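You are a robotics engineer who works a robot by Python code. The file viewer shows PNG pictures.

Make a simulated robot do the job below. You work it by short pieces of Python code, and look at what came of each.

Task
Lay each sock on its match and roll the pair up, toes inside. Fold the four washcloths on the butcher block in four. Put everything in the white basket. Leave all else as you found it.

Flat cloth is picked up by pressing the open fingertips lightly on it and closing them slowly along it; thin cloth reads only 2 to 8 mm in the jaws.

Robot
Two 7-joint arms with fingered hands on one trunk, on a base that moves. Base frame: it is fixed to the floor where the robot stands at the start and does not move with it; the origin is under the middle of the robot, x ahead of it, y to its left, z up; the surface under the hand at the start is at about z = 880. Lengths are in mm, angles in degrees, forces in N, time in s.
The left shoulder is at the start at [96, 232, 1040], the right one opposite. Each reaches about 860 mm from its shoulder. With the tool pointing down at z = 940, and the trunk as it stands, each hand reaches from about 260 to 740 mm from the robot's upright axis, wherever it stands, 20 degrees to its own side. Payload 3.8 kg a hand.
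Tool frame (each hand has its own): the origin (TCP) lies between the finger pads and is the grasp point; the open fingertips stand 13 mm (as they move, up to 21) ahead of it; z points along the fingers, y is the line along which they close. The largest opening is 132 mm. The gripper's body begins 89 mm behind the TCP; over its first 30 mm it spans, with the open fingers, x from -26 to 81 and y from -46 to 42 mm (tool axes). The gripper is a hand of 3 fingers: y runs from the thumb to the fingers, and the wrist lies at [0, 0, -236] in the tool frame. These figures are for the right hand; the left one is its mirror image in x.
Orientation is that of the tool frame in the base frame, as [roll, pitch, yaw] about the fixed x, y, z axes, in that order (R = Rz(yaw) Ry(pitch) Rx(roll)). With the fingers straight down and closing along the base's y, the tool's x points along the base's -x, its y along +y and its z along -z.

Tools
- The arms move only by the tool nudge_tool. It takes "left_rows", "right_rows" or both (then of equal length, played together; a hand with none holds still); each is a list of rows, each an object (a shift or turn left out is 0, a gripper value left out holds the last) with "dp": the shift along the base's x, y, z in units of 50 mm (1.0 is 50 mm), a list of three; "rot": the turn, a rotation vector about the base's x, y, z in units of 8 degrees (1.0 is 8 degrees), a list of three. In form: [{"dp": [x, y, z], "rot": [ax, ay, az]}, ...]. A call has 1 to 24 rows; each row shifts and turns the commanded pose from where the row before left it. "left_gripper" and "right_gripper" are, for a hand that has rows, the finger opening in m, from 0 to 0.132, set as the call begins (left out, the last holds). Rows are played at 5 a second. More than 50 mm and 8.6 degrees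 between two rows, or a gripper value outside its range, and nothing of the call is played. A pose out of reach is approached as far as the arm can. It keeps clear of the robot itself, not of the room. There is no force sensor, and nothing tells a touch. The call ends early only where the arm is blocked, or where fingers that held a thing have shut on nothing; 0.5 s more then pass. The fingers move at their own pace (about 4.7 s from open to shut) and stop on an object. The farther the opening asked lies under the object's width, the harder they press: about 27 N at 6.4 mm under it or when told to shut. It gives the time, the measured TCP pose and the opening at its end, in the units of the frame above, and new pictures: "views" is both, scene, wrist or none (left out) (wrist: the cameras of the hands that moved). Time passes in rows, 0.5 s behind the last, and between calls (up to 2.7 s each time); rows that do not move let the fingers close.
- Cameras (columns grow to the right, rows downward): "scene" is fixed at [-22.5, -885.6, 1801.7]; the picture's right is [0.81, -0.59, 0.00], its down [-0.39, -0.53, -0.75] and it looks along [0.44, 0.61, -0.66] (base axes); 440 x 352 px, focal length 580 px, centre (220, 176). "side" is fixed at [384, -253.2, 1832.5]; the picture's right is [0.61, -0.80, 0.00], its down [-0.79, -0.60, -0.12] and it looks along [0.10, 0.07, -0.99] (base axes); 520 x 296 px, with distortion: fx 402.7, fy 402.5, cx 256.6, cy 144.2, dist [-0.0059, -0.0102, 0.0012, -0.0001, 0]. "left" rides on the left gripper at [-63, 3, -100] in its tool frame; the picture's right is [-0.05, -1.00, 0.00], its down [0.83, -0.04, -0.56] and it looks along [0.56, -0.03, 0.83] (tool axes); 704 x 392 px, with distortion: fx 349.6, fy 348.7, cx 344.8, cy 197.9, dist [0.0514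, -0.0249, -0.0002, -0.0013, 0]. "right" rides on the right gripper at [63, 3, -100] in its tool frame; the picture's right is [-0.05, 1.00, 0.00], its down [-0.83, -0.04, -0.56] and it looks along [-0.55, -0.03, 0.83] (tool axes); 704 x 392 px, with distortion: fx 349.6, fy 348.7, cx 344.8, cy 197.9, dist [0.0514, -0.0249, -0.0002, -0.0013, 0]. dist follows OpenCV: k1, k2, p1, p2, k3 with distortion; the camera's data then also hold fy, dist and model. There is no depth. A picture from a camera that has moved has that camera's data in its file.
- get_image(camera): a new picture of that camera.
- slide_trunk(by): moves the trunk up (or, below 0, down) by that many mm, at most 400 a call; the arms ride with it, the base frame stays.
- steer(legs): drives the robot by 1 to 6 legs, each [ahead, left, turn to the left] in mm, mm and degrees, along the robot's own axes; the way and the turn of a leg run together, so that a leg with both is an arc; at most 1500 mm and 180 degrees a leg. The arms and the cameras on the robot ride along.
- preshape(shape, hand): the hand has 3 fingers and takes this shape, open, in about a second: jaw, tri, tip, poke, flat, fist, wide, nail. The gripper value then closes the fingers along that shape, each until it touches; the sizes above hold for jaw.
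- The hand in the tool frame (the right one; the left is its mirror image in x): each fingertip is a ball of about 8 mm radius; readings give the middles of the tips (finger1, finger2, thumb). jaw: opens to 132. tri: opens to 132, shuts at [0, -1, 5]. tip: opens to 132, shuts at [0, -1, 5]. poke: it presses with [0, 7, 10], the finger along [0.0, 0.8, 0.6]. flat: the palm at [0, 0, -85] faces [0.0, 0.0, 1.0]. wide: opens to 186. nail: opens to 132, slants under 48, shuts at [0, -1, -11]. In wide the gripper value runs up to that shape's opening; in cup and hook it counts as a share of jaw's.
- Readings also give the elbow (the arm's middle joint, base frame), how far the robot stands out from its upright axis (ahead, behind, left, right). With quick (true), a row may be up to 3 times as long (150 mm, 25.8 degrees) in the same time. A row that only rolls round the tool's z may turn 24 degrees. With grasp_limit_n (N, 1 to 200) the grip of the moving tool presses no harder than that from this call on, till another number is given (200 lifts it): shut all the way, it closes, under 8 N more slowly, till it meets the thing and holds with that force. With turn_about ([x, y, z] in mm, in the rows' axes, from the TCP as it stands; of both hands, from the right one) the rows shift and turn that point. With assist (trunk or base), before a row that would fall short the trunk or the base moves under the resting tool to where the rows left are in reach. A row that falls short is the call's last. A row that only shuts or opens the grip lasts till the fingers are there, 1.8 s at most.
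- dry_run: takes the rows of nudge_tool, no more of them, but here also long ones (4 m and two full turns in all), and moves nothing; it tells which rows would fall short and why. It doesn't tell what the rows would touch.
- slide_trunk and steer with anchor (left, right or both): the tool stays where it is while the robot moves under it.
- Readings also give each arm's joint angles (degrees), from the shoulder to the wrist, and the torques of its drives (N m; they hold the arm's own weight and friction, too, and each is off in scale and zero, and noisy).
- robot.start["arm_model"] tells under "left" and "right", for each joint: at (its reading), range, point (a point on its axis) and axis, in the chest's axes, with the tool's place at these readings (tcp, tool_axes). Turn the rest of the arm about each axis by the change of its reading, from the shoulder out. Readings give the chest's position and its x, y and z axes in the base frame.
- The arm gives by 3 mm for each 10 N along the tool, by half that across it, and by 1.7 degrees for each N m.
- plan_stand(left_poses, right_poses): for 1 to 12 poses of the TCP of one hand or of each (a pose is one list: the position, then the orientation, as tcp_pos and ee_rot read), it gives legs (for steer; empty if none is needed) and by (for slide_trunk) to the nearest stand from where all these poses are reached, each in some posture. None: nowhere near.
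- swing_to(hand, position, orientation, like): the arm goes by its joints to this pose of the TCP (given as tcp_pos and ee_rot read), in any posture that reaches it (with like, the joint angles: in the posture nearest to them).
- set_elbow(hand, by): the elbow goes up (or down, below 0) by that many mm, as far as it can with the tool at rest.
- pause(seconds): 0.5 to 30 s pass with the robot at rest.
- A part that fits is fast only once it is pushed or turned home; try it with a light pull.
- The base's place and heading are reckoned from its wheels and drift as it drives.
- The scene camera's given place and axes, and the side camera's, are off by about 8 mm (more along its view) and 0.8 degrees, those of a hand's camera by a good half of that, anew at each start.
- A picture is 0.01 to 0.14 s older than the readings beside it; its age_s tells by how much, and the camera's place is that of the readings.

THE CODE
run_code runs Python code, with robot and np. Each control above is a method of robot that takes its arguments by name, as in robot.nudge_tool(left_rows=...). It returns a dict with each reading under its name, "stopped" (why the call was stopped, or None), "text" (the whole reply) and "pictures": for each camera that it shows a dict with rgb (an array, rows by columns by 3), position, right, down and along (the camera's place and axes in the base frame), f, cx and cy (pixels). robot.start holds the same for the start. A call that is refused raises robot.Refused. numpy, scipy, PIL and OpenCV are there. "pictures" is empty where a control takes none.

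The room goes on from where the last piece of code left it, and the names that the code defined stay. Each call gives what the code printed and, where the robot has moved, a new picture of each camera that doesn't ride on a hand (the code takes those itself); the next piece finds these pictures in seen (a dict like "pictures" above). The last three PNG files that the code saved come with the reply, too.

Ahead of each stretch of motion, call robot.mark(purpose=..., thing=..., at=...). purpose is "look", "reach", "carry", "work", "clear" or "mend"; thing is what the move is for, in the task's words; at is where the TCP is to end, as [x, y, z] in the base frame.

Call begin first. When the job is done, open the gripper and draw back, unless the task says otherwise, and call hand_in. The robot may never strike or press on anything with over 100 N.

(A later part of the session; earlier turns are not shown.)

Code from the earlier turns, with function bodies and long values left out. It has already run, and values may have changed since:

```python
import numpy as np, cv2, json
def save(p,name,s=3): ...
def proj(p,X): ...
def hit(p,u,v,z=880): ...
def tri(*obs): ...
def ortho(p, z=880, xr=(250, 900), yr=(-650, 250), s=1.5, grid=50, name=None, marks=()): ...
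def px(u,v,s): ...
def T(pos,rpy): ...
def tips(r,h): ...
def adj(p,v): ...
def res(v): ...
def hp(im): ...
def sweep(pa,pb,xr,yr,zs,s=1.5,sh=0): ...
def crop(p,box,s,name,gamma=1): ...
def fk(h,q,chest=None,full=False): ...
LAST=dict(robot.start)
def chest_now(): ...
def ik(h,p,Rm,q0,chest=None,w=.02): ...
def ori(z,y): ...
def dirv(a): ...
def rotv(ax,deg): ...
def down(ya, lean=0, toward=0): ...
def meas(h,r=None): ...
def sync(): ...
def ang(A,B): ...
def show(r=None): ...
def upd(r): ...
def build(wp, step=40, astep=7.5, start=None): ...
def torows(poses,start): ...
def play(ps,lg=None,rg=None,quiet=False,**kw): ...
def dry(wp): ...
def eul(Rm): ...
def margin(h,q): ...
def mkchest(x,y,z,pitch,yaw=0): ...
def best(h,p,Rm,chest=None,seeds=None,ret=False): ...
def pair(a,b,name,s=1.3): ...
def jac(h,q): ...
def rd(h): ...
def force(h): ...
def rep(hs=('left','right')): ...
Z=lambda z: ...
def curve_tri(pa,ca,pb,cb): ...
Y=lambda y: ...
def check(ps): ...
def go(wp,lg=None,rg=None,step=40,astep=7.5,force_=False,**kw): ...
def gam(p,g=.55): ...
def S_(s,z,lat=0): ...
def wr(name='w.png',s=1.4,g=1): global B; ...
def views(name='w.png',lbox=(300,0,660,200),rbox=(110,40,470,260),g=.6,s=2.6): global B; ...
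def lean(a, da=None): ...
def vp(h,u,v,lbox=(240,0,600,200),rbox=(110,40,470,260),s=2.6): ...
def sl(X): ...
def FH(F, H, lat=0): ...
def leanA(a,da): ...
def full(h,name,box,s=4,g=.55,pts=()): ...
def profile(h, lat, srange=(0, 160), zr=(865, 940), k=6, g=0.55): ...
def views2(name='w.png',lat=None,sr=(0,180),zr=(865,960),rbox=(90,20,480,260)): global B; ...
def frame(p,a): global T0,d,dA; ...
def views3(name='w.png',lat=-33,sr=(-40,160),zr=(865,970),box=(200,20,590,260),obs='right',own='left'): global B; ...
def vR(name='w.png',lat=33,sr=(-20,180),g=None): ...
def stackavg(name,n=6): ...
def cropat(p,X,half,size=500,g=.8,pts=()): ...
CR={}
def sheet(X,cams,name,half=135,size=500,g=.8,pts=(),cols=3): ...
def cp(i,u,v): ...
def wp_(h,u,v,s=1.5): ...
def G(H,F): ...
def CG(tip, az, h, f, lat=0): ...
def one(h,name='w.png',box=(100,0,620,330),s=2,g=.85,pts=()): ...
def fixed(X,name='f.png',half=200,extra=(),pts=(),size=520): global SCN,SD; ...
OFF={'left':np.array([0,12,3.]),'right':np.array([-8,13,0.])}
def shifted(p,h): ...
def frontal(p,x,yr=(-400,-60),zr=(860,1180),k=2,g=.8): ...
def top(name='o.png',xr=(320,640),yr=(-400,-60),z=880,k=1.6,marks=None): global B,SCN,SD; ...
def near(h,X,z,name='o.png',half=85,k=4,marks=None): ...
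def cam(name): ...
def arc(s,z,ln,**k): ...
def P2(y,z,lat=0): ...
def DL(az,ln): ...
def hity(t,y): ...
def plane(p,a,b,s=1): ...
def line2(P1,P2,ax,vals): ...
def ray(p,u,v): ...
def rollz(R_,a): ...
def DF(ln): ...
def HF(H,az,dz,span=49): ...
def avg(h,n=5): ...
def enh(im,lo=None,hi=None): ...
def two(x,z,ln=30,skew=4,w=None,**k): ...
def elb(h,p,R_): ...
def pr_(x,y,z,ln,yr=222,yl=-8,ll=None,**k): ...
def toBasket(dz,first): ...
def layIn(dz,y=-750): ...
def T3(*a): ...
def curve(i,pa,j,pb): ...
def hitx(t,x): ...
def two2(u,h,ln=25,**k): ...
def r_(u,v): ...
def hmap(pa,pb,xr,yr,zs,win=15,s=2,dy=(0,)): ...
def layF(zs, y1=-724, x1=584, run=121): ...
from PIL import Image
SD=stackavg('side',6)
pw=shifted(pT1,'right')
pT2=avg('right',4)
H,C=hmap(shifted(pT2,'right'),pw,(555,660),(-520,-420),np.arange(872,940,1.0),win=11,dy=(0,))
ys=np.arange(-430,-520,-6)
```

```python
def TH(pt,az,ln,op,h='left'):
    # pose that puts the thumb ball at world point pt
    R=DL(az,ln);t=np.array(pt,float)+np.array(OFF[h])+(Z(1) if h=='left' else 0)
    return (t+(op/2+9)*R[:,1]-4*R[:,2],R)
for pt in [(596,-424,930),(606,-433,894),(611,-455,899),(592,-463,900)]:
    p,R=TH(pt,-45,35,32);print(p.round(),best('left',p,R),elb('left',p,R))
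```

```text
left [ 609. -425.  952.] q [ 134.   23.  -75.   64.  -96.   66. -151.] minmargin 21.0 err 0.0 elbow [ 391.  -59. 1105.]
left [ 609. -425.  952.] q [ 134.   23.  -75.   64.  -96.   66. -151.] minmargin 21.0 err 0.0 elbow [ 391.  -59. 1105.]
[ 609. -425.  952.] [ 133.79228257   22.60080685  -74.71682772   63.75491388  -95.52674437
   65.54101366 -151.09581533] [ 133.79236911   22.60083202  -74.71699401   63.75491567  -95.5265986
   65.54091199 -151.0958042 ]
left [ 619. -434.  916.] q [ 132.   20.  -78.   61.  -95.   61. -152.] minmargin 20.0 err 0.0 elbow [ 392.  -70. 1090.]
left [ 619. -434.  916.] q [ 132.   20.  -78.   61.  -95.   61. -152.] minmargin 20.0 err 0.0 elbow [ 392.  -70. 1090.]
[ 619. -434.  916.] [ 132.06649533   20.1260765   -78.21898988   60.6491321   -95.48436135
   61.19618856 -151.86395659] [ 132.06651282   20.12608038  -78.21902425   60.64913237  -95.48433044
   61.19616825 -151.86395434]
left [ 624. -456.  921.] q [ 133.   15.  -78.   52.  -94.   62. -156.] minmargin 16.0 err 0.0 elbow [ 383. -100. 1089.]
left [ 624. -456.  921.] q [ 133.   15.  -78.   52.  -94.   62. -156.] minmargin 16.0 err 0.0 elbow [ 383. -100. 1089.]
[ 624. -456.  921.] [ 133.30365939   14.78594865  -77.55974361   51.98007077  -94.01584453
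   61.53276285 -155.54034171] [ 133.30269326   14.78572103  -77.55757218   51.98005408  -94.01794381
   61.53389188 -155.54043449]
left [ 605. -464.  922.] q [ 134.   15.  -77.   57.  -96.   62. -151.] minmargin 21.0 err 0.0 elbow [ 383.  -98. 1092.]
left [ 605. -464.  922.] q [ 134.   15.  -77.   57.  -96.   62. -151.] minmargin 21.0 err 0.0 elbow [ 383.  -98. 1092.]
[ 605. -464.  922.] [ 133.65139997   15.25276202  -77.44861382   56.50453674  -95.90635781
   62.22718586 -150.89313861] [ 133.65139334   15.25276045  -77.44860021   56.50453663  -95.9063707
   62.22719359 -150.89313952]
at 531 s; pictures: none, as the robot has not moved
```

```python
robot.mark(purpose='reach',thing='teal washcloth',at=[605,-464,922])
P0=TH((599,-425,926),-45,35,32)
r=go([{'right':((470,-505,1000),down(134,30,12)),'left':((560,-360,1000),down(-30,29,-44))},{'right':((440,-515,1005),down(136,34,14)),'left':(P0[0]-P0[1][:,2]*20,P0[1])},{'left':P0,'n':2}],astep=8)
pR=avg('right',3);pL=avg('left',3)
print(tips(LAST,'left')-OFF['left'])
sheet(np.array([595,-450,900.]),[shifted(pR,'right'),shifted(pL,'left')],'a.png',65,750,cols=2,pts=[(606,-433,890),(592,-463,893),(567,-464,889)])
```

```text
t 532.9 stopped: None base [-17.0, -228.2, 0.1] chest [35.2, -225.5, 1023.5]
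  left [ 612.8 -426.6  947.2] err [ 0.9 -0.7 -0.4] 0.1 open 32.0 q [132, 21, -71, 62, -99, 68, -152] tq [17.08, 5.51, 4.96, -0.16]
  right [ 438.1 -513.8 1005.1] err [-1.9  1.2  0.1] 0.1 open 34.0 q [151, 113, -88, 134, -81, 77, 99] tq [3.99, -3.17, 7.08, -4.18]
[[ 621.12620122 -464.12055916  953.98495954]
 [ 638.57657182 -446.07515381  954.69763882]
 [ 599.34874339 -425.47796572  925.18300991]]
at 533 s; pictures: scene, side, a.png
```

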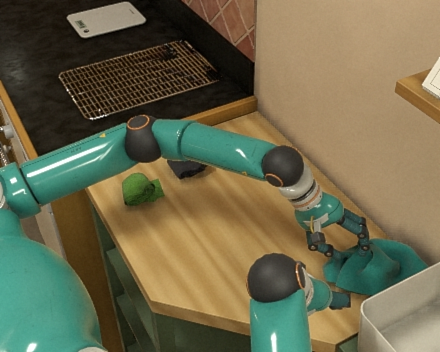

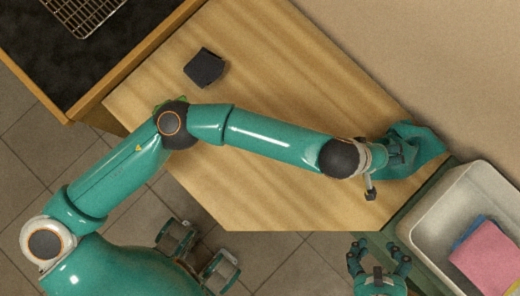

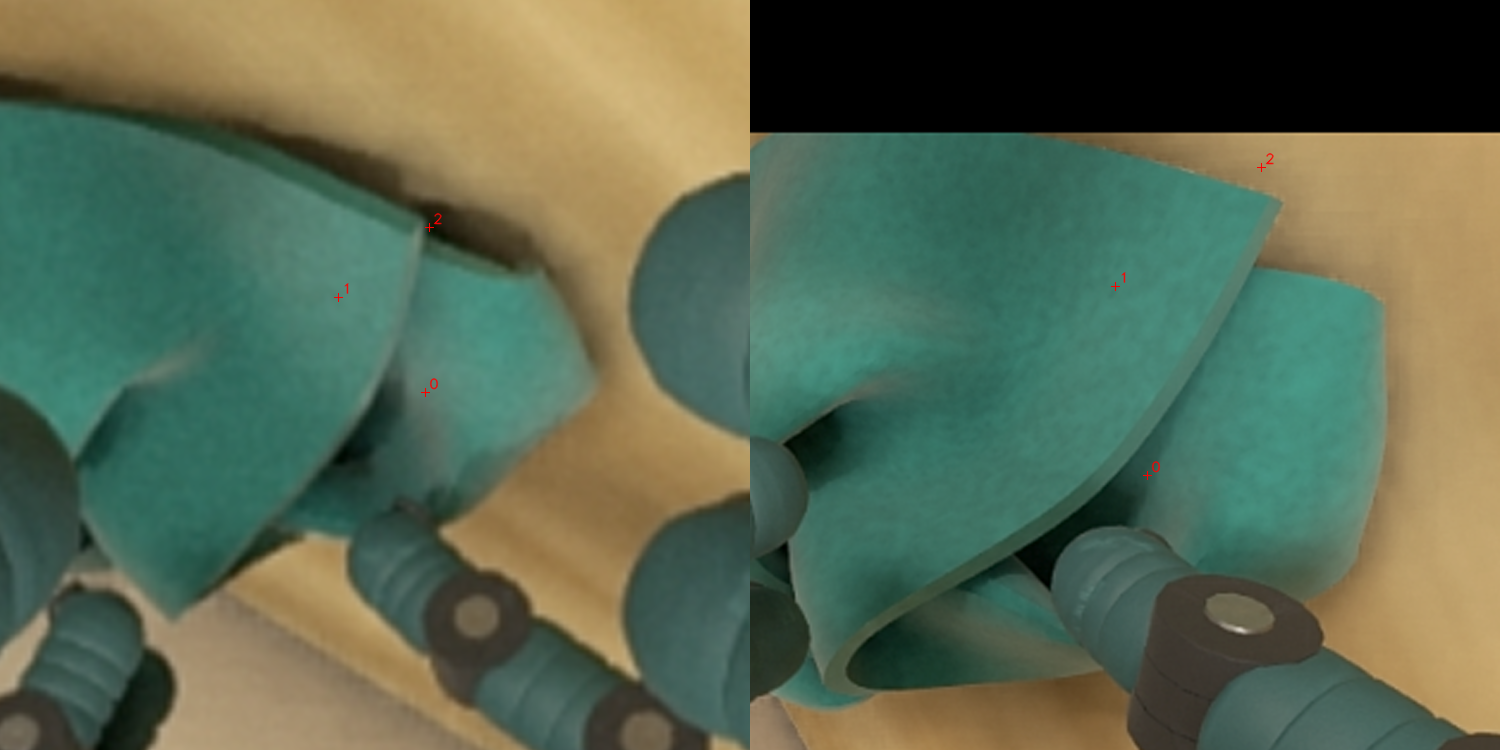

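```python
print('tip L', [hit(*cp(1,1282,203),z).round(1) for z in (885,889,893)], 'tip R',hit(*cp(0,424,222),889).round(1))
print('fold L',[hit(*cp(1,1384,298),z).round(1) for z in (884,888,892)], 'fold R',hit(*cp(0,540,270),888).round(1))
print('peak',T3((0,175,620),(1,835,695)))
print('tip',T3((0,424,222),(1,1282,203)))
print('thumb',T3((0,385,548),(1,1105,578)))
tb=tips(LAST,'left')[2]-OFF['left']
p,u,v=cp(0,385,548);d=ray(p,u,v);o=np.array(p['position']);print('R cam sees thumb at',o+d*np.dot(tb-o,d),'told',tb)
curve(1,[(1245,275),(1200,355),(1160,420),(1110,478),(1050,530),(980,572),(920,605)],0,[(424,235),(416,290),(400,345),(375,398),(340,450),(300,497),(250,550),(200,598)])
```

```text
tip L [array([ 567.9, -458.5,  885. ]), array([ 567. , -458.2,  889. ]), array([ 566. , -457.9,  893. ])] tip R [ 566.8 -465.4  889. ]
fold L [array([ 563.1, -438.6,  884. ]), array([ 562.2, -438.8,  888. ]), array([ 561.4, -439. ,  892. ])] fold R [ 560.4 -445.9  888. ]
peak (array([ 683., -428.,  920.]), array([2.3, 2.3]))
tip (array([ 570., -461.,  885.]), array([2.8, 2.8]))
thumb (array([ 607., -427.,  920.]), array([2.9, 2.9]))
R cam sees thumb at [ 602.92620838 -432.97951173  923.71374832] told [ 599.34874339 -425.47796572  925.18300991]
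(1245, 275) [ 580. -455.  879.] 2.3 [424. 235.]
(1200, 355) [ 597. -447.  867.] 1.4 [424. 235.]
(1160, 420) [ 616. -439.  853.] 0.0 [424. 235.]
(1110, 478) [ 618. -435.  880.] 0.0 [393. 360.]
(1050, 530) [ 629. -433.  892.] 0.0 [353. 430.]
(980, 572) [ 639. -434.  905.] 0.1 [300. 497.]
(920, 605) [ 649. -434.  913.] 0.1 [256. 543.]
at 533 s; pictures: none, as the robot has not moved
```

```python
dC=np.array([-1,6.5,0])
T_=lambda pt,az=-45,ln=35:TH(np.array(pt)+dC,az,ln,32)
r=go([{'left':T_((609,-430,901)),'n':2},{'left':T_((613,-438,895)),'n':2},{'left':T_((615,-448,896)),'n':2},{'left':T_((612,-455,900)),'n':2}],quiet=True)
pR=avg('right',2);pL=avg('left',2)
sheet(np.array([595,-450,900.]),[shifted(pR,'right'),shifted(pL,'left')],'a.png',65,750,cols=2)
```

```text
at 535 s; pictures: scene, side, a.png
```

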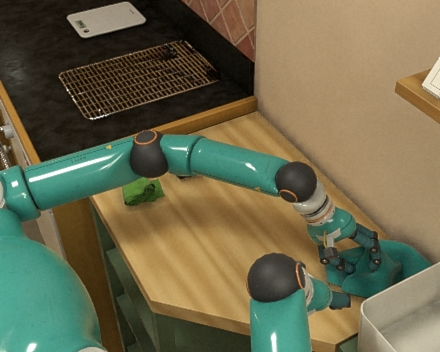

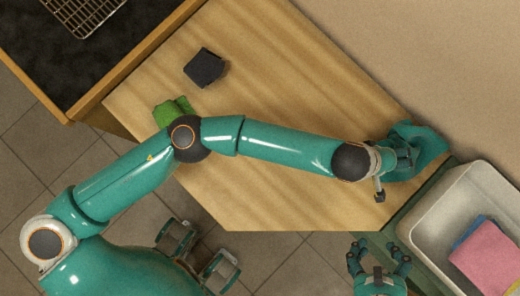

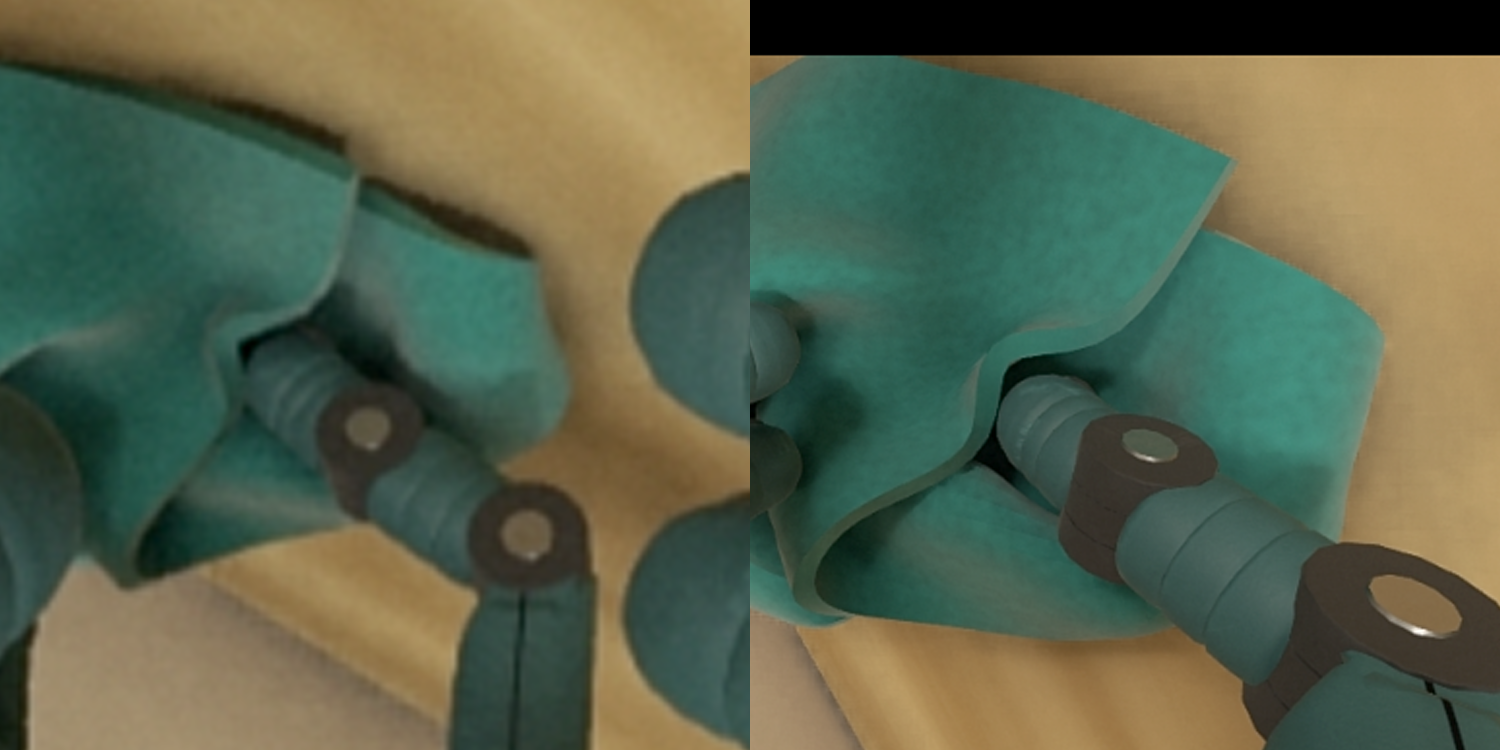

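```python
def shL(p): 
    q=shifted(p,'left');q['position']=q['position']-dC;return q
sheet(np.array([595,-460,900.]),[shifted(pR,'right'),shL(pL)],'a.png',65,750,cols=2)
print('thumb',tips(LAST,'left')-OFF['left']-dC)
```

```text
thumb [[ 633.83826919 -493.90844899  927.50623765]
 [ 651.28949081 -475.86218965  928.1751081 ]
 [ 612.0253151  -455.30147594  898.68338794]]
at 535 s; pictures: a.png
```

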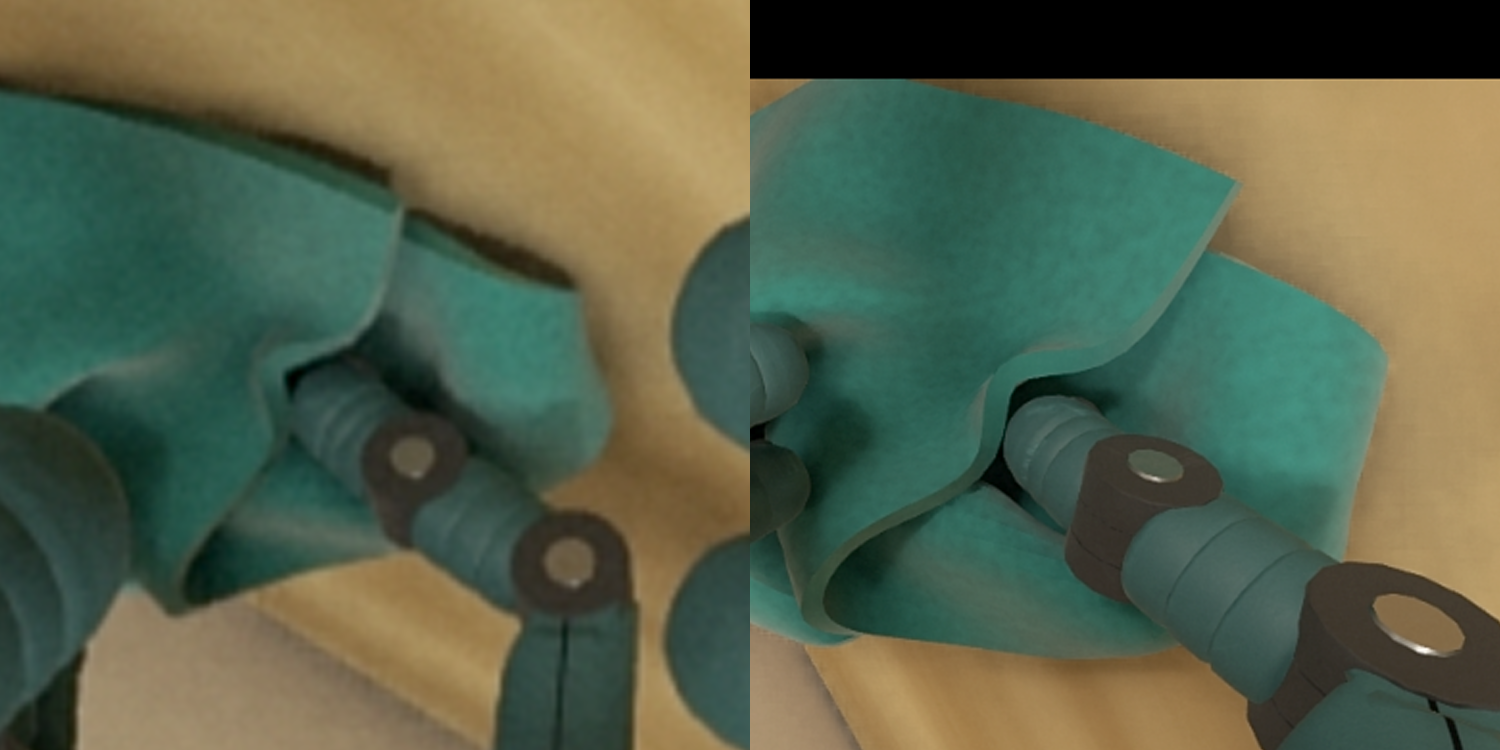

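```python
print('tip',T3((0,403,210),(1,1238,183)))
print('bend',T3((0,362,330),(1,1135,335)))
print('apex',T3((0,276,366),(1,1005,378)))
print('thumb',T3((0,332,395),(1,1052,442)))
print('fold',T3((0,578,292),(1,1385,352)))
SD=stackavg('side',4);SCN=stackavg('scene',4)
tb=tips(LAST,'left')[2]-OFF['left']-dC
sheet(np.array([595,-460,900.]),[shifted(pR,'right'),shL(pL),SD,SCN],'a.png',65,600,cols=2,pts=[tb])
```

```text
tip (array([ 572., -476.,  886.]), array([0.1, 0.1]))
bend (array([ 593., -465.,  895.]), array([0.9, 0.9]))
apex (array([ 617., -469.,  896.]), array([0.3, 0.3]))
thumb (array([ 618., -454.,  894.]), array([1.1, 1.1]))
fold (array([ 567., -443.,  881.]), array([0.1, 0.1]))
at 535 s; pictures: a.png
```

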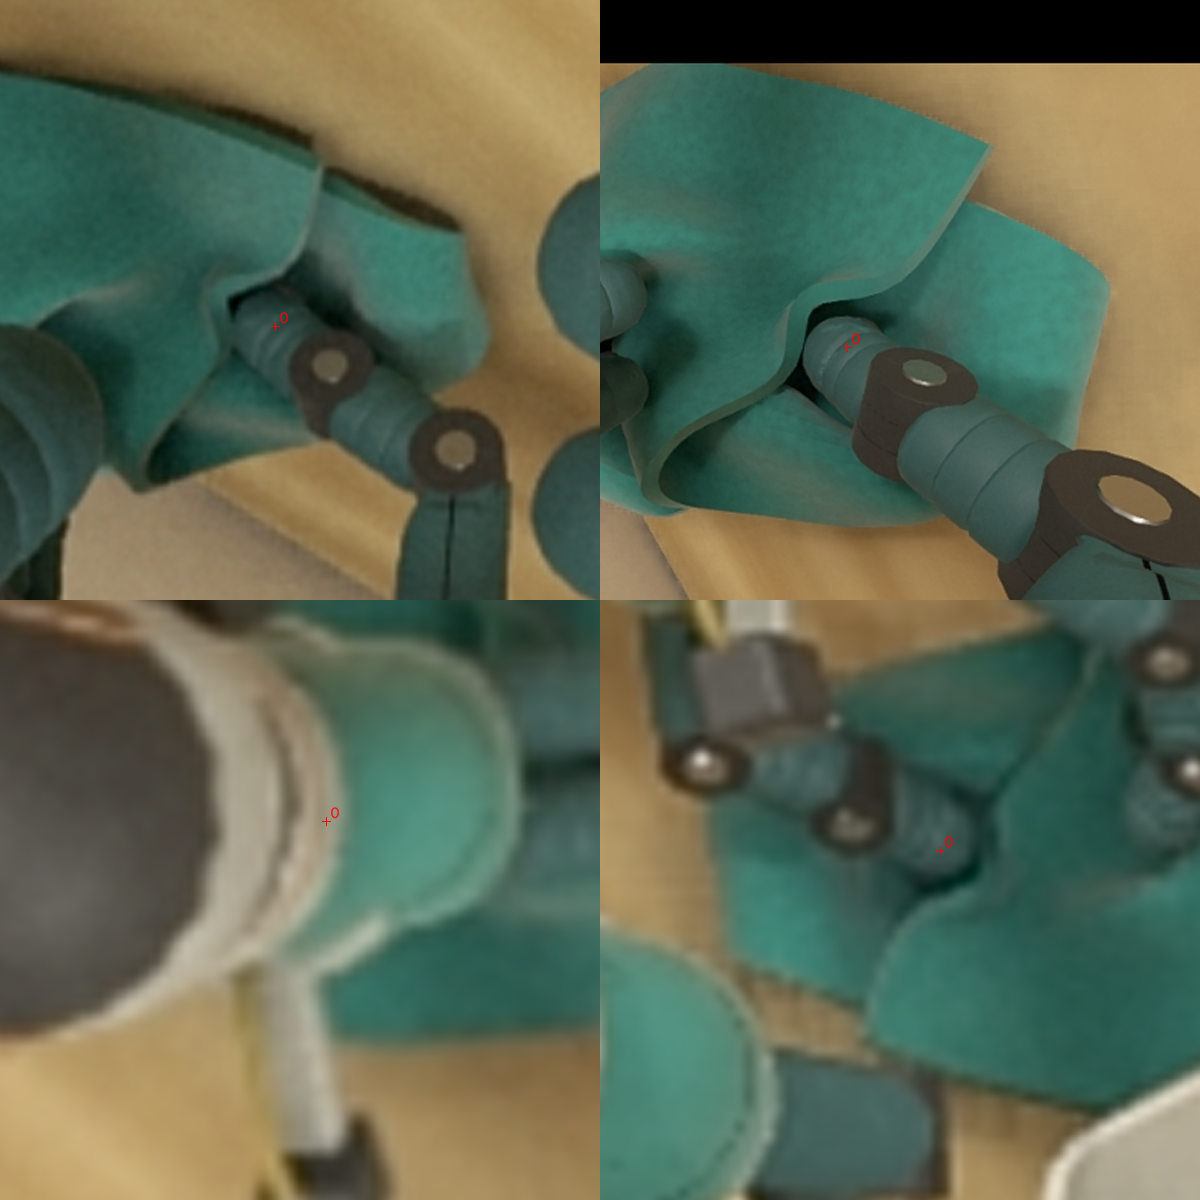

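```python
robot.mark(purpose='mend',thing='teal washcloth',at=[612,-470,925])
T_=lambda pt,az=-45,ln=35,op=56:TH(np.array(pt)+dC,az,ln,op)
r=go([{'left':T_((604,-450,892.5)),'n':5}],lg=56,grasp_limit_n=200,quiet=True)
pR=avg('right',2);pL=avg('left',2);SCN=stackavg('scene',3)
tb=tips(LAST,'left')[2]-OFF['left']-dC;print(tb)
sheet(np.array([595,-460,900.]),[shifted(pR,'right'),shL(pL),SCN],'a.png',65,600,cols=3,pts=[tb])
```

```text
[ 605.98434637 -450.66999376  893.07990875]
at 536 s; pictures: scene, side, a.png
```

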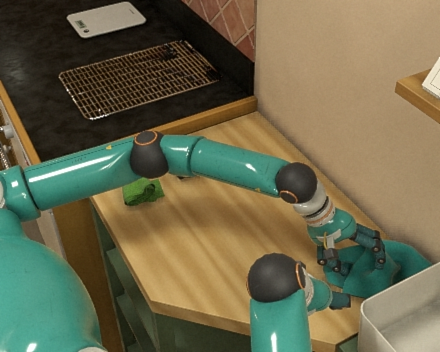

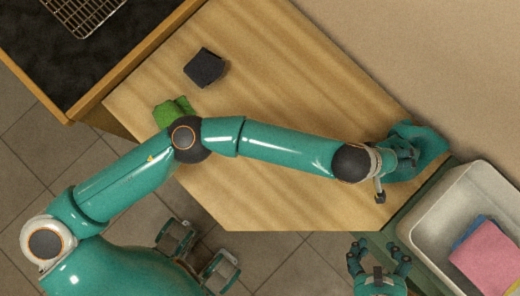

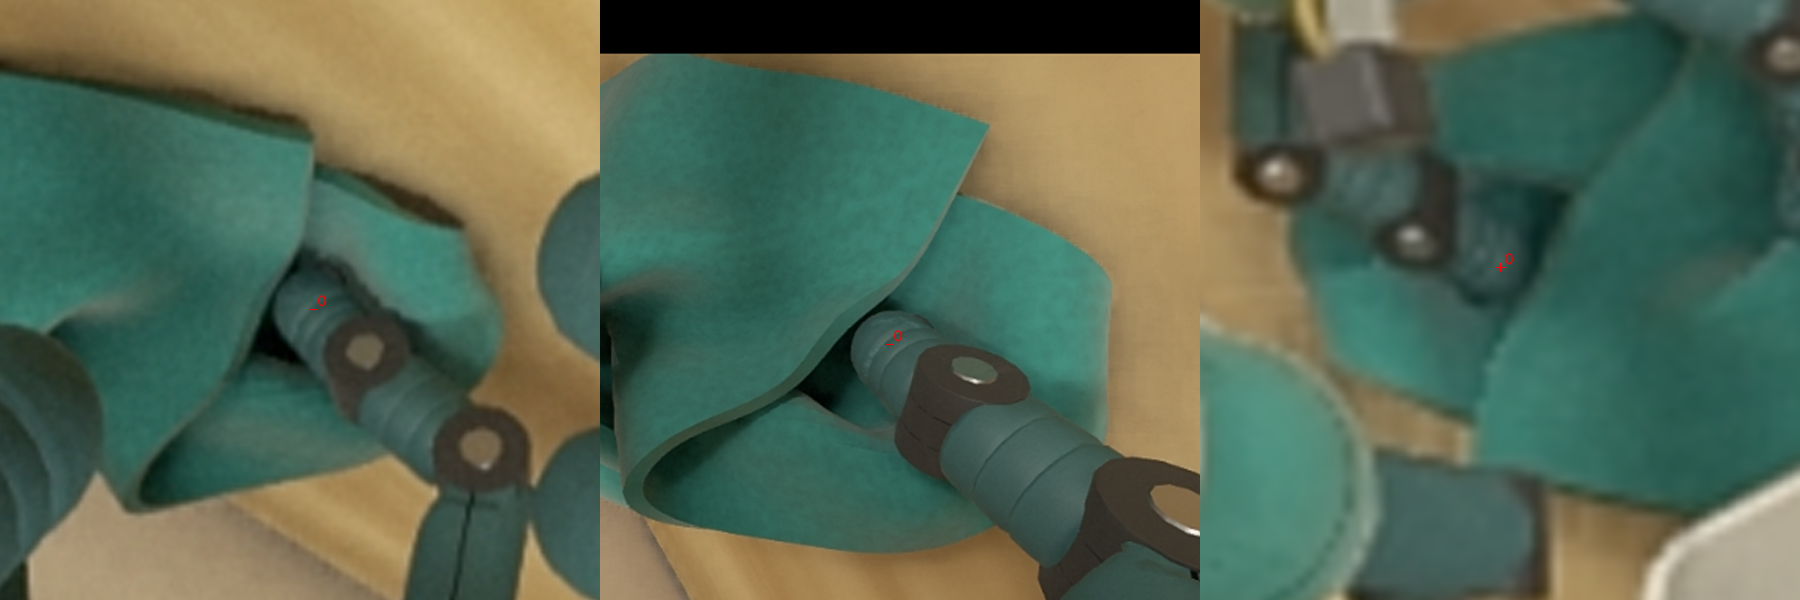

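```python
print(CR[1][0]['position'])
poly=[(1478,458),(1482,400),(1497,350),(1520,305),(1545,255),(1572,200),(1610,150),(1660,90)]
print('L vs scene');curve(1,[(988,126),(955,195),(920,255),(880,296),(840,330),(800,372),(750,405),(690,430)],2,poly)
print('R vs scene');curve(0,[(313,145),(312,200),(300,250),(272,292),(245,340),(215,392)],2,poly)
print('tip',T3((0,313,143),(1,989,125)),T3((2,1478,460),(1,989,125)))
print('thumb',T3((2,1492,262),(1,890,348)),T3((0,312,305),(1,890,348)))
```

```text
[ 544.14949524 -478.33677603 1004.12222958]
L vs scene
(988, 126) [ 570. -480.  887.] 0.2 [1478.  458.]
(955, 195) [ 579. -472.  894.] 0.0 [1483.  395.]
(920, 255) [ 590. -465.  893.] 0.0 [1497.  350.]
(880, 296) [ 599. -462.  898.] 0.1 [1522.  302.]
(840, 330) [ 606. -461.  908.] 0.1 [1545.  254.]
(800, 372) [ 615. -458.  914.] 0.0 [1570.  204.]
(750, 405) [ 625. -457.  922.] 0.0 [1607.  155.]
(690, 430) [ 628. -461.  937.] 0.1 [1641.  113.]
R vs scene
(313, 145) [ 575. -478.  880.] 0.9 [1478.  458.]
(312, 200) [ 578. -473.  889.] 0.0 [1481.  413.]
(300, 250) [ 584. -469.  896.] 0.0 [1493.  362.]
(272, 292) [ 574. -476.  915.] 0.0 [1496.  353.]
(245, 340) [ 577. -477.  926.] 0.0 [1515.  315.]
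(215, 392) [ 579. -478.  938.] 0.0 [1535.  276.]
tip (array([ 571., -480.,  882.]), array([0.3, 0.3])) (array([ 570., -480.,  887.]), array([0.2, 0.2]))
thumb (array([ 604., -450.,  897.]), array([0.6, 0.6])) (array([ 608., -450.,  891.]), array([0.6, 0.6]))
at 536 s; pictures: none, as the robot has not moved
```

```python
r=go([{'left':T_((613,-453,892)),'n':2},{'left':T_((617,-463,892)),'n':2},{'left':T_((616,-473,894)),'n':2}],quiet=True)
pR=avg('right',2);pL=avg('left',2);SCN=stackavg('scene',3)
tb=tips(LAST,'left')[2]-OFF['left']-dC;print(tb)
sheet(np.array([600,-470,900.]),[shifted(pR,'right'),shL(pL),SCN],'a.png',65,600,cols=3,pts=[tb])
```

```text
[ 617.4538719  -474.33951031  894.72665282]
at 538 s; pictures: scene, side, a.png
```

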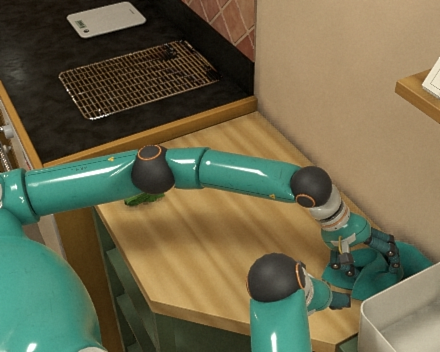

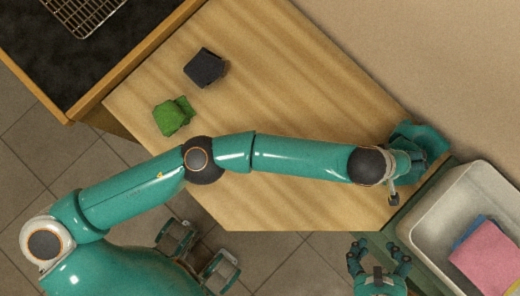

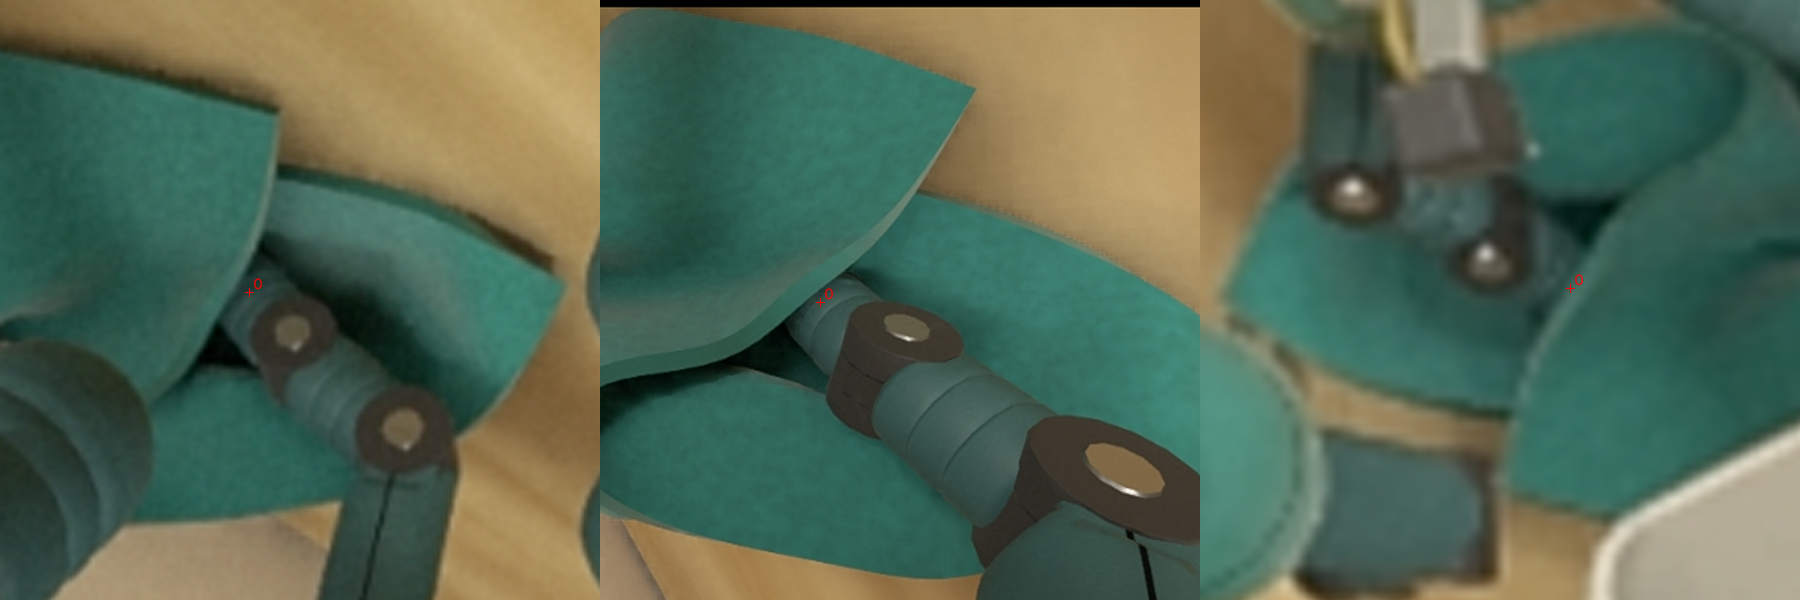

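```python
print('tip',T3((0,278,113),(1,976,89)),T3((2,1506,488),(1,976,89)))
r=go([{'left':T_((613,-480,897.5)),'n':2},{'left':T_((606,-489,899)),'n':2},{'left':T_((599,-497,900)),'n':2}],quiet=True)
pR=avg('right',2);pL=avg('left',2);SCN=stackavg('scene',3)
tb=tips(LAST,'left')[2]-OFF['left']-dC;print(tb)
sheet(np.array([595,-490,900.]),[shifted(pR,'right'),shL(pL),SCN],'a.png',65,600,cols=3,pts=[tb])
```

```text
tip (array([ 577., -497.,  881.]), array([0.9, 0.9])) (array([ 576., -497.,  884.]), array([0.3, 0.3]))
[ 600.68434637 -498.26999376  901.37990875]
at 540 s; pictures: scene, side, a.png
```

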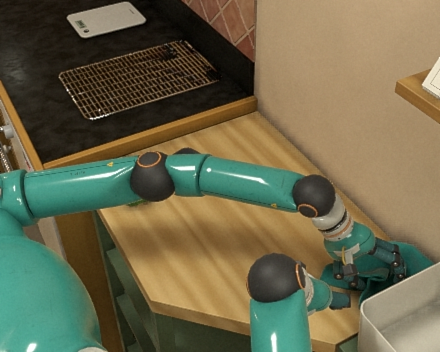

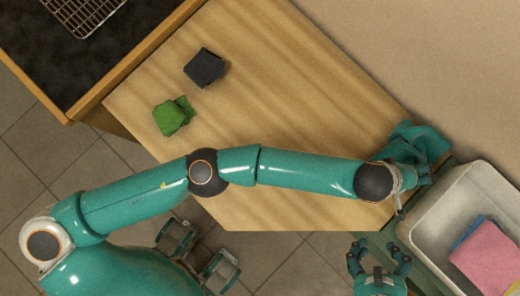

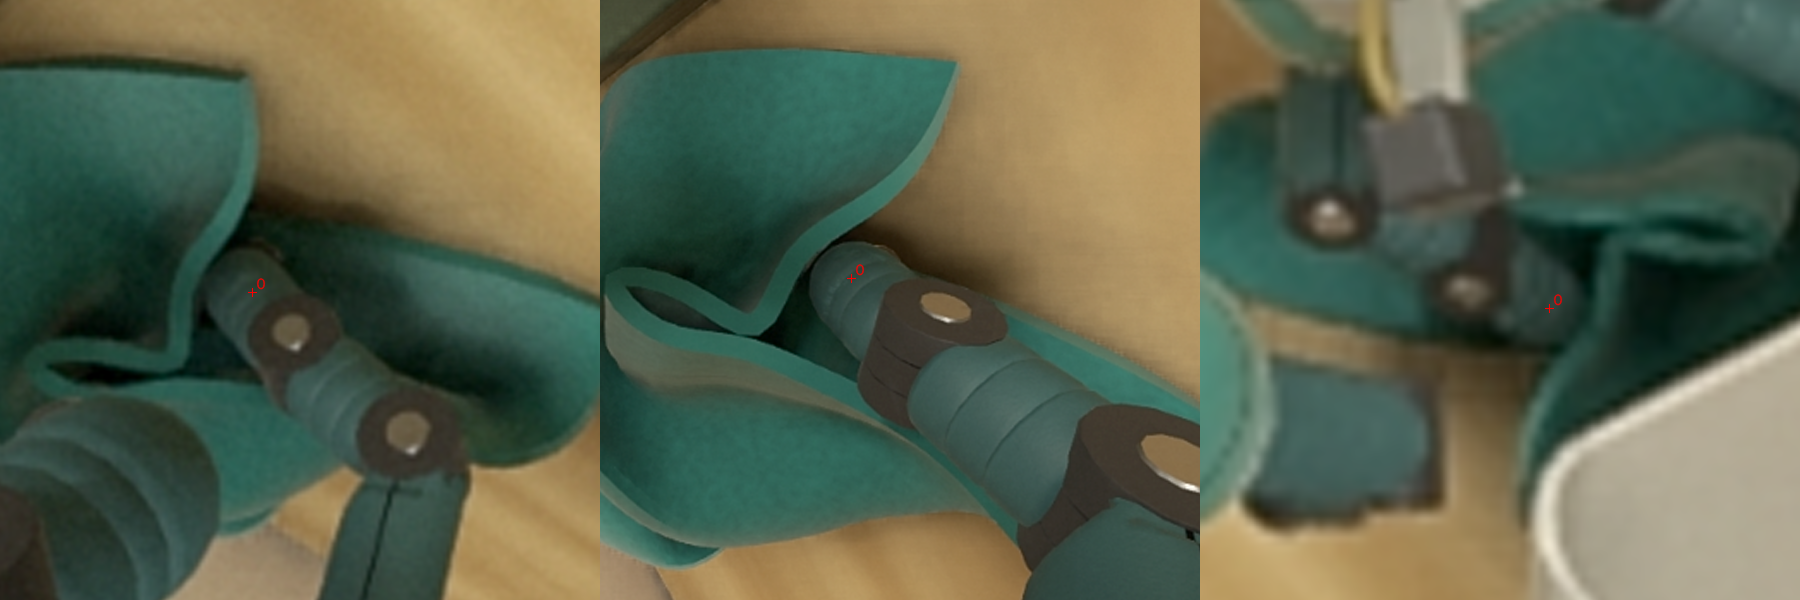

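```python
SD=stackavg('side',4)
sheet(np.array([590,-510,900.]),[shifted(pR,'right'),shL(pL),SCN,SD],'a.png',75,700,cols=2,pts=[tb])
print(CR[1][0]['position'],CR[0][0]['position'])
```

```text
[ 539.24949524 -525.73677603 1011.92222958] [ 351.66731029 -578.54358431 1056.00820587]
at 540 s; pictures: a.png
```

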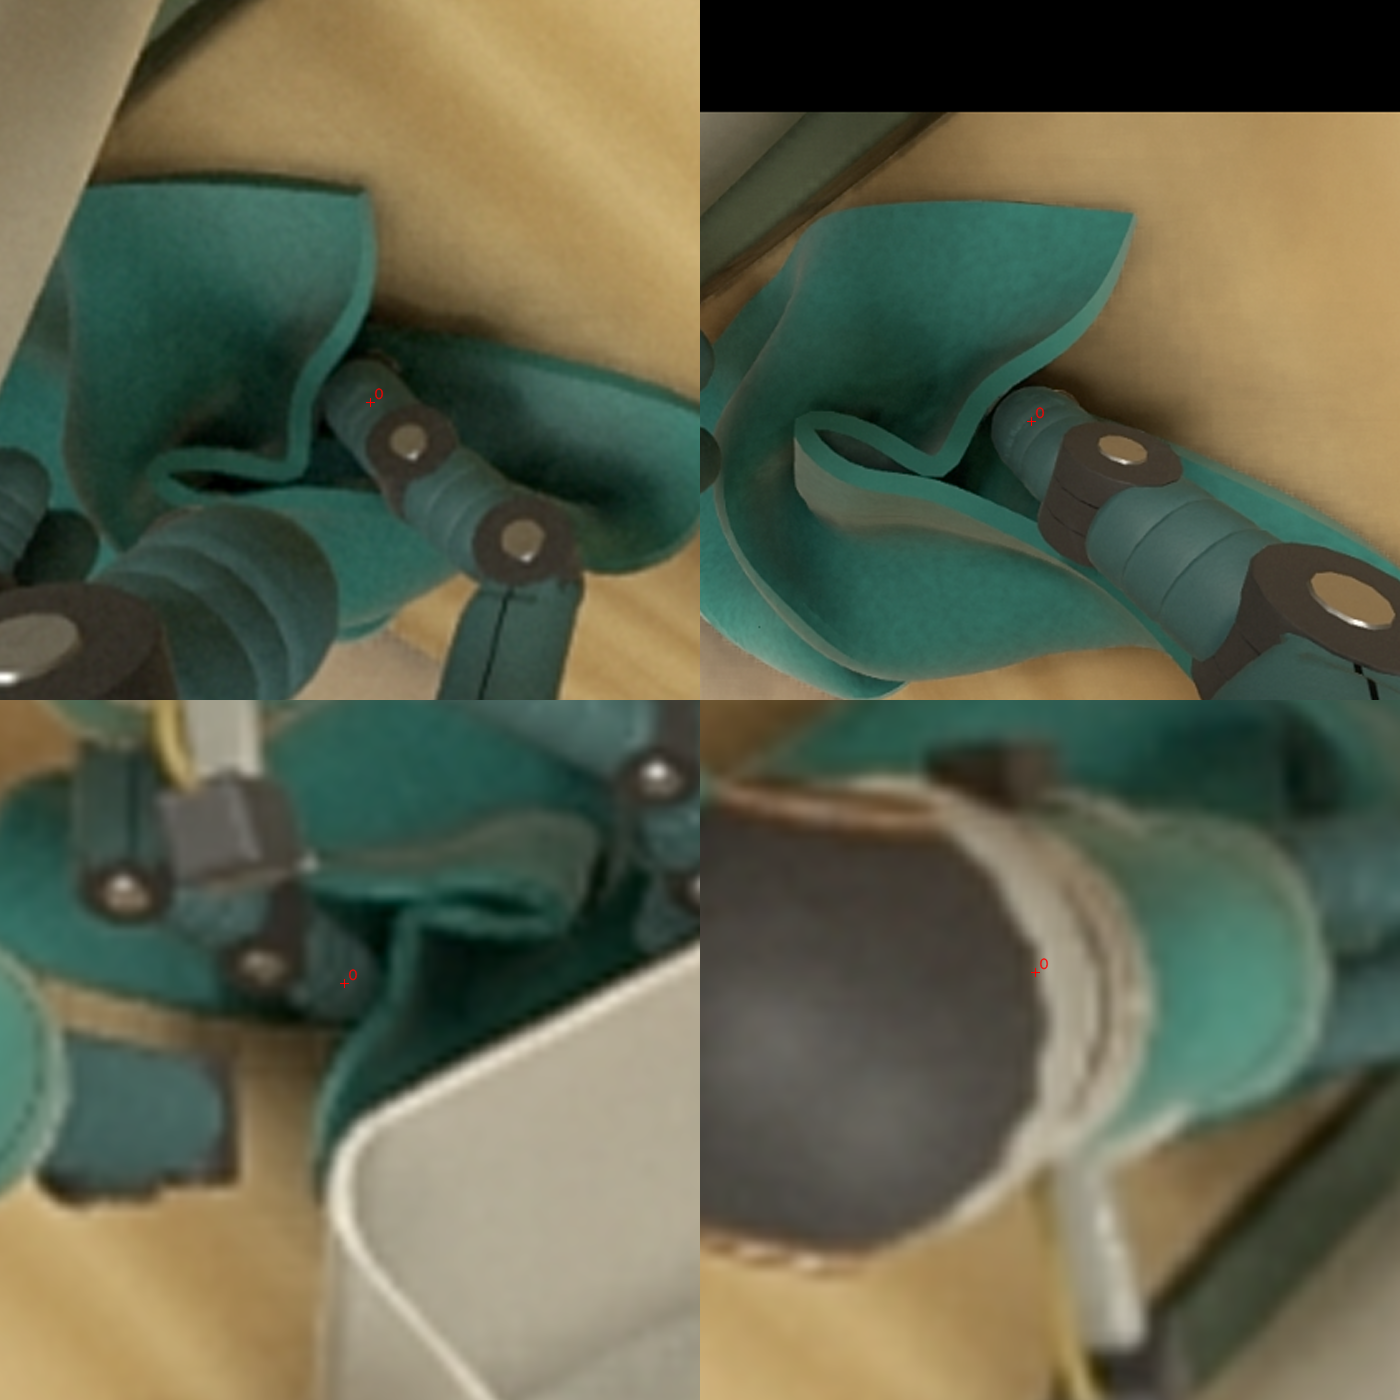

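```python
print('tip',T3((0,366,194),(1,1134,213)),hit(*cp(1,1134,213),881))
print('kink',T3((0,297,472),(1,935,470)),T3((2,410,912),(1,935,470)))
print('loop',T3((0,155,470),(1,800,425)),T3((2,565,920),(1,800,425)))
print('thumb',T3((0,360,395),(1,1030,422)),T3((2,338,985),(1,1030,422)),tb)
poly=[(410,912),(402,970),(385,1020),(350,1060),(325,1110),(318,1170),(322,1200)]
curve(1,[(1122,250),(1100,295),(1065,338),(1020,365),(980,400),(955,440)],2,poly)
print('right edge',[hit(*cp(1,u,v),881).round() for u,v in [(1050,204),(950,201),(850,208),(800,240)]])
print('lower edge',[hit(*cp(0,u,v),880).round() for u,v in [(400,335),(500,350),(600,368),(690,398)]])
```

```text
tip (array([ 571., -524.,  880.]), array([0.5, 0.5])) [ 570.59821451 -523.80427107  881.        ]
kink (array([ 618., -501.,  916.]), array([0.7, 0.7])) (array([ 610., -503.,  924.]), array([1.1, 1.1]))
loop (array([ 640., -524.,  922.]), array([0.3, 0.3])) (array([ 630., -525.,  929.]), array([1.5, 1.5]))
thumb (array([ 602., -499.,  900.]), array([1.2, 1.2])) (array([ 601., -498.,  901.]), array([0.9, 0.9])) [ 600.68434637 -498.26999376  901.37990875]
(1122, 250) [ 574. -519.  886.] 0.0 [ 319. 1159.]
(1100, 295) [ 581. -514.  889.] 0.0 [ 324. 1118.]
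(1065, 338) [ 590. -509.  890.] 0.0 [ 342. 1076.]
(1020, 365) [ 597. -510.  900.] 0.0 [ 374. 1033.]
(980, 400) [ 603. -509.  911.] 0.0 [397. 983.]
(955, 440) [ 608. -505.  918.] 0.1 [407. 936.]
right edge [array([ 583., -535.,  881.]), array([ 601., -549.,  881.]), array([ 624., -564.,  881.]), array([ 644., -567.,  881.])]
lower edge [array([ 604., -497.,  880.]), array([ 587., -480.,  880.]), array([ 571., -464.,  880.]), array([ 561., -446.,  880.])]
at 540 s; pictures: none, as the robot has not moved
```

```python
print([hit(SD,u,v,1004).round() for u,v in [(395,232),(400,220),(420,196),(440,171)]])
Image.fromarray(gam(SD,0.8)['rgb'][130:270,350:490]).resize((980,980),Image.BICUBIC).save('a.png')
for pt,az,ln,op in [((590,-503,924),-48,38,40),((581,-522,884),-49,40,32),((540,-514,884),-42,32,32),((500,-482,884),-34,20,32),((470,-445,884),-28,10,32)]:
    p,R=TH(np.array(pt)+dC,az,ln,op);elb('left',p,R)
    c=p+R@np.array([-63,3,-100])-OFF['left']-dC;c2=p+R@np.array([-81,3,-95])-OFF['left']-dC;print('   cam',c.round(),c2.round())
```

```text
[array([ 488., -542., 1004.]), array([ 515., -536., 1004.]), array([ 581., -541., 1004.]), array([ 649., -546., 1004.])]
left [ 603. -500.  949.] q [ 136.   10.  -75.   48.  -94.   61. -157.] minmargin 15.0 err 0.0 elbow [ 369. -128. 1098.]
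   cam [ 517. -516. 1027.] [ 506. -531. 1023.]
left [ 591. -516.  907.] q [ 134.   10.  -80.   53.  -97.   54. -151.] minmargin 21.0 err 0.0 elbow [ 373. -127. 1081.]
   cam [ 504. -529.  983.] [ 492. -543.  979.]
left [ 553. -508.  905.] q [ 136.    7.  -78.   55.  -98.   66. -141.] minmargin 30.0 err 0.0 elbow [ 365. -142. 1088.]
   cam [ 475. -540.  988.] [ 464. -555.  984.]
left [ 517. -476.  900.] q [ 138.    7.  -78.   54.  -90.   78. -135.] minmargin 30.0 err 0.0 elbow [ 359. -147. 1102.]
   cam [ 457. -529.  992.] [ 448. -545.  988.]
left [ 490. -438.  896.] q [ 140.   10.  -82.   57.  -80.   84. -130.] minmargin 30.0 err 0.0 elbow [ 362. -134. 1116.]
   cam [ 449. -505.  992.] [ 441. -521.  987.]
at 540 s; pictures: a.png
```

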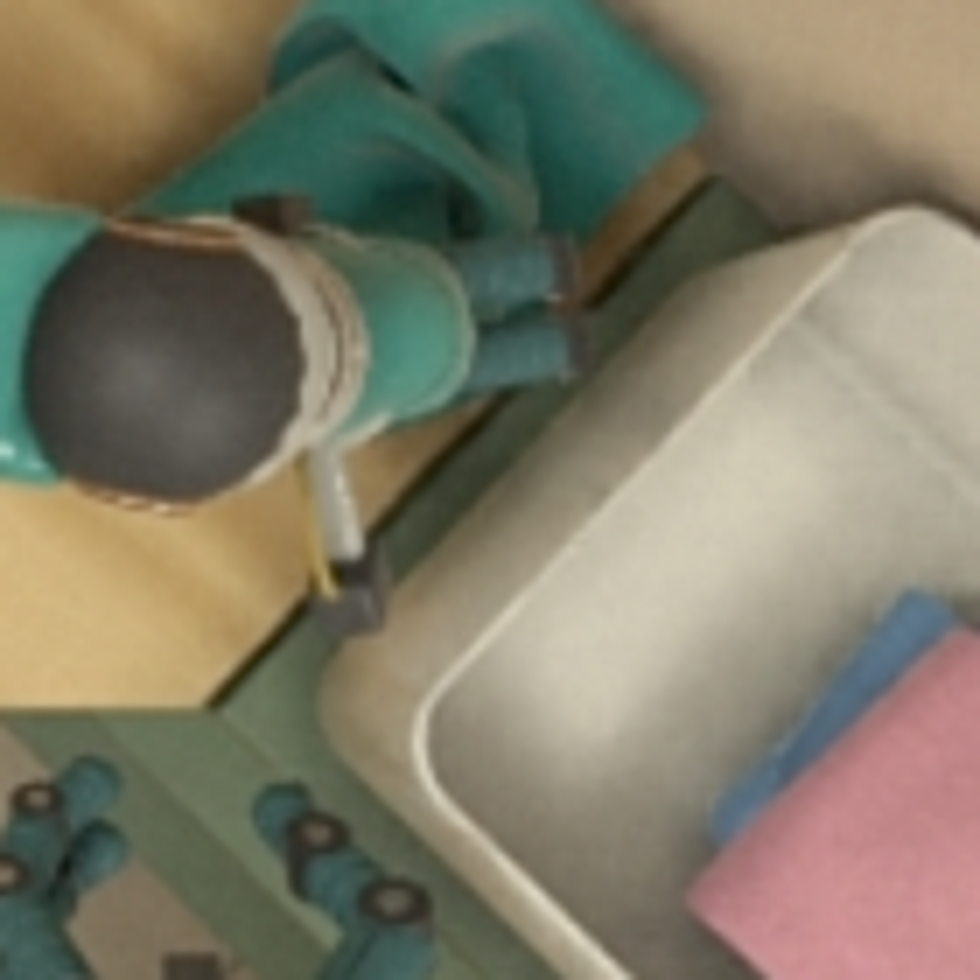

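```python
print([hit(SD,350+u/7,130+v/7,1004).round() for u,v in [(415,740),(425,695),(470,635),(600,495),(845,235)]])
print('housing',[hit(SD,350+u/7,130+v/7,1010).round() for u,v in [(385,620),(385,560),(325,635)]], 'cam',CR[1][0]['position'].round())
elb('right',np.array([335,-535,1010.]),down(170,42,50));elb('right',np.array([345,-530,1020.]),down(165,36,40))
```

```text
[array([ 500., -570., 1004.]), array([ 512., -565., 1004.]), array([ 535., -566., 1004.]), array([ 592., -573., 1004.]), array([ 702., -589., 1004.])]
housing [array([ 522., -541., 1010.]), array([ 537., -531., 1010.]), array([ 508., -529., 1010.])] cam [ 539. -526. 1012.]
right [ 335. -535. 1010.] q [135. 141. -76. 135. -46.  69.  37.] minmargin 6.0 err 0.0 elbow [ -27. -760. 1081.]
right [ 345. -530. 1020.] q [131. 135. -66. 136. -52.  72.  51.] minmargin 8.0 err 0.0 elbow [ 1.000e+00 -7.640e+02  1.102e+03]
at 540 s; pictures: none, as the robot has not moved
```

```python
robot.mark(purpose='work',thing='teal washcloth',at=[490,-438,896])
T_=lambda pt,az=-45,ln=35,op=32:TH(np.array(pt)+dC,az,ln,op)
r=go([{'left':T_((596,-492,912),-45,36,50),'right':((432,-530,1045),down(148,31,20)),'n':2},{'left':T_((590,-502,924),-47,38,36),'right':((420,-565,1085),down(165,28,30)),'n':3},{'left':T_((582,-520,903),-49,40),'n':2}],lg=32,quiet=True)
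pL=avg('left',2);pR=avg('right',2)
tb=tips(LAST,'left')[2]-OFF['left']-dC;print(tb)
sheet(np.array([585,-520,885.]),[shifted(pR,'right'),shL(pL)],'a.png',65,700,cols=2,pts=[tb,(581,-522,880)])
```

```text
[ 583.14561318 -520.67019223  906.08762441]
at 542 s; pictures: scene, side, a.png
```

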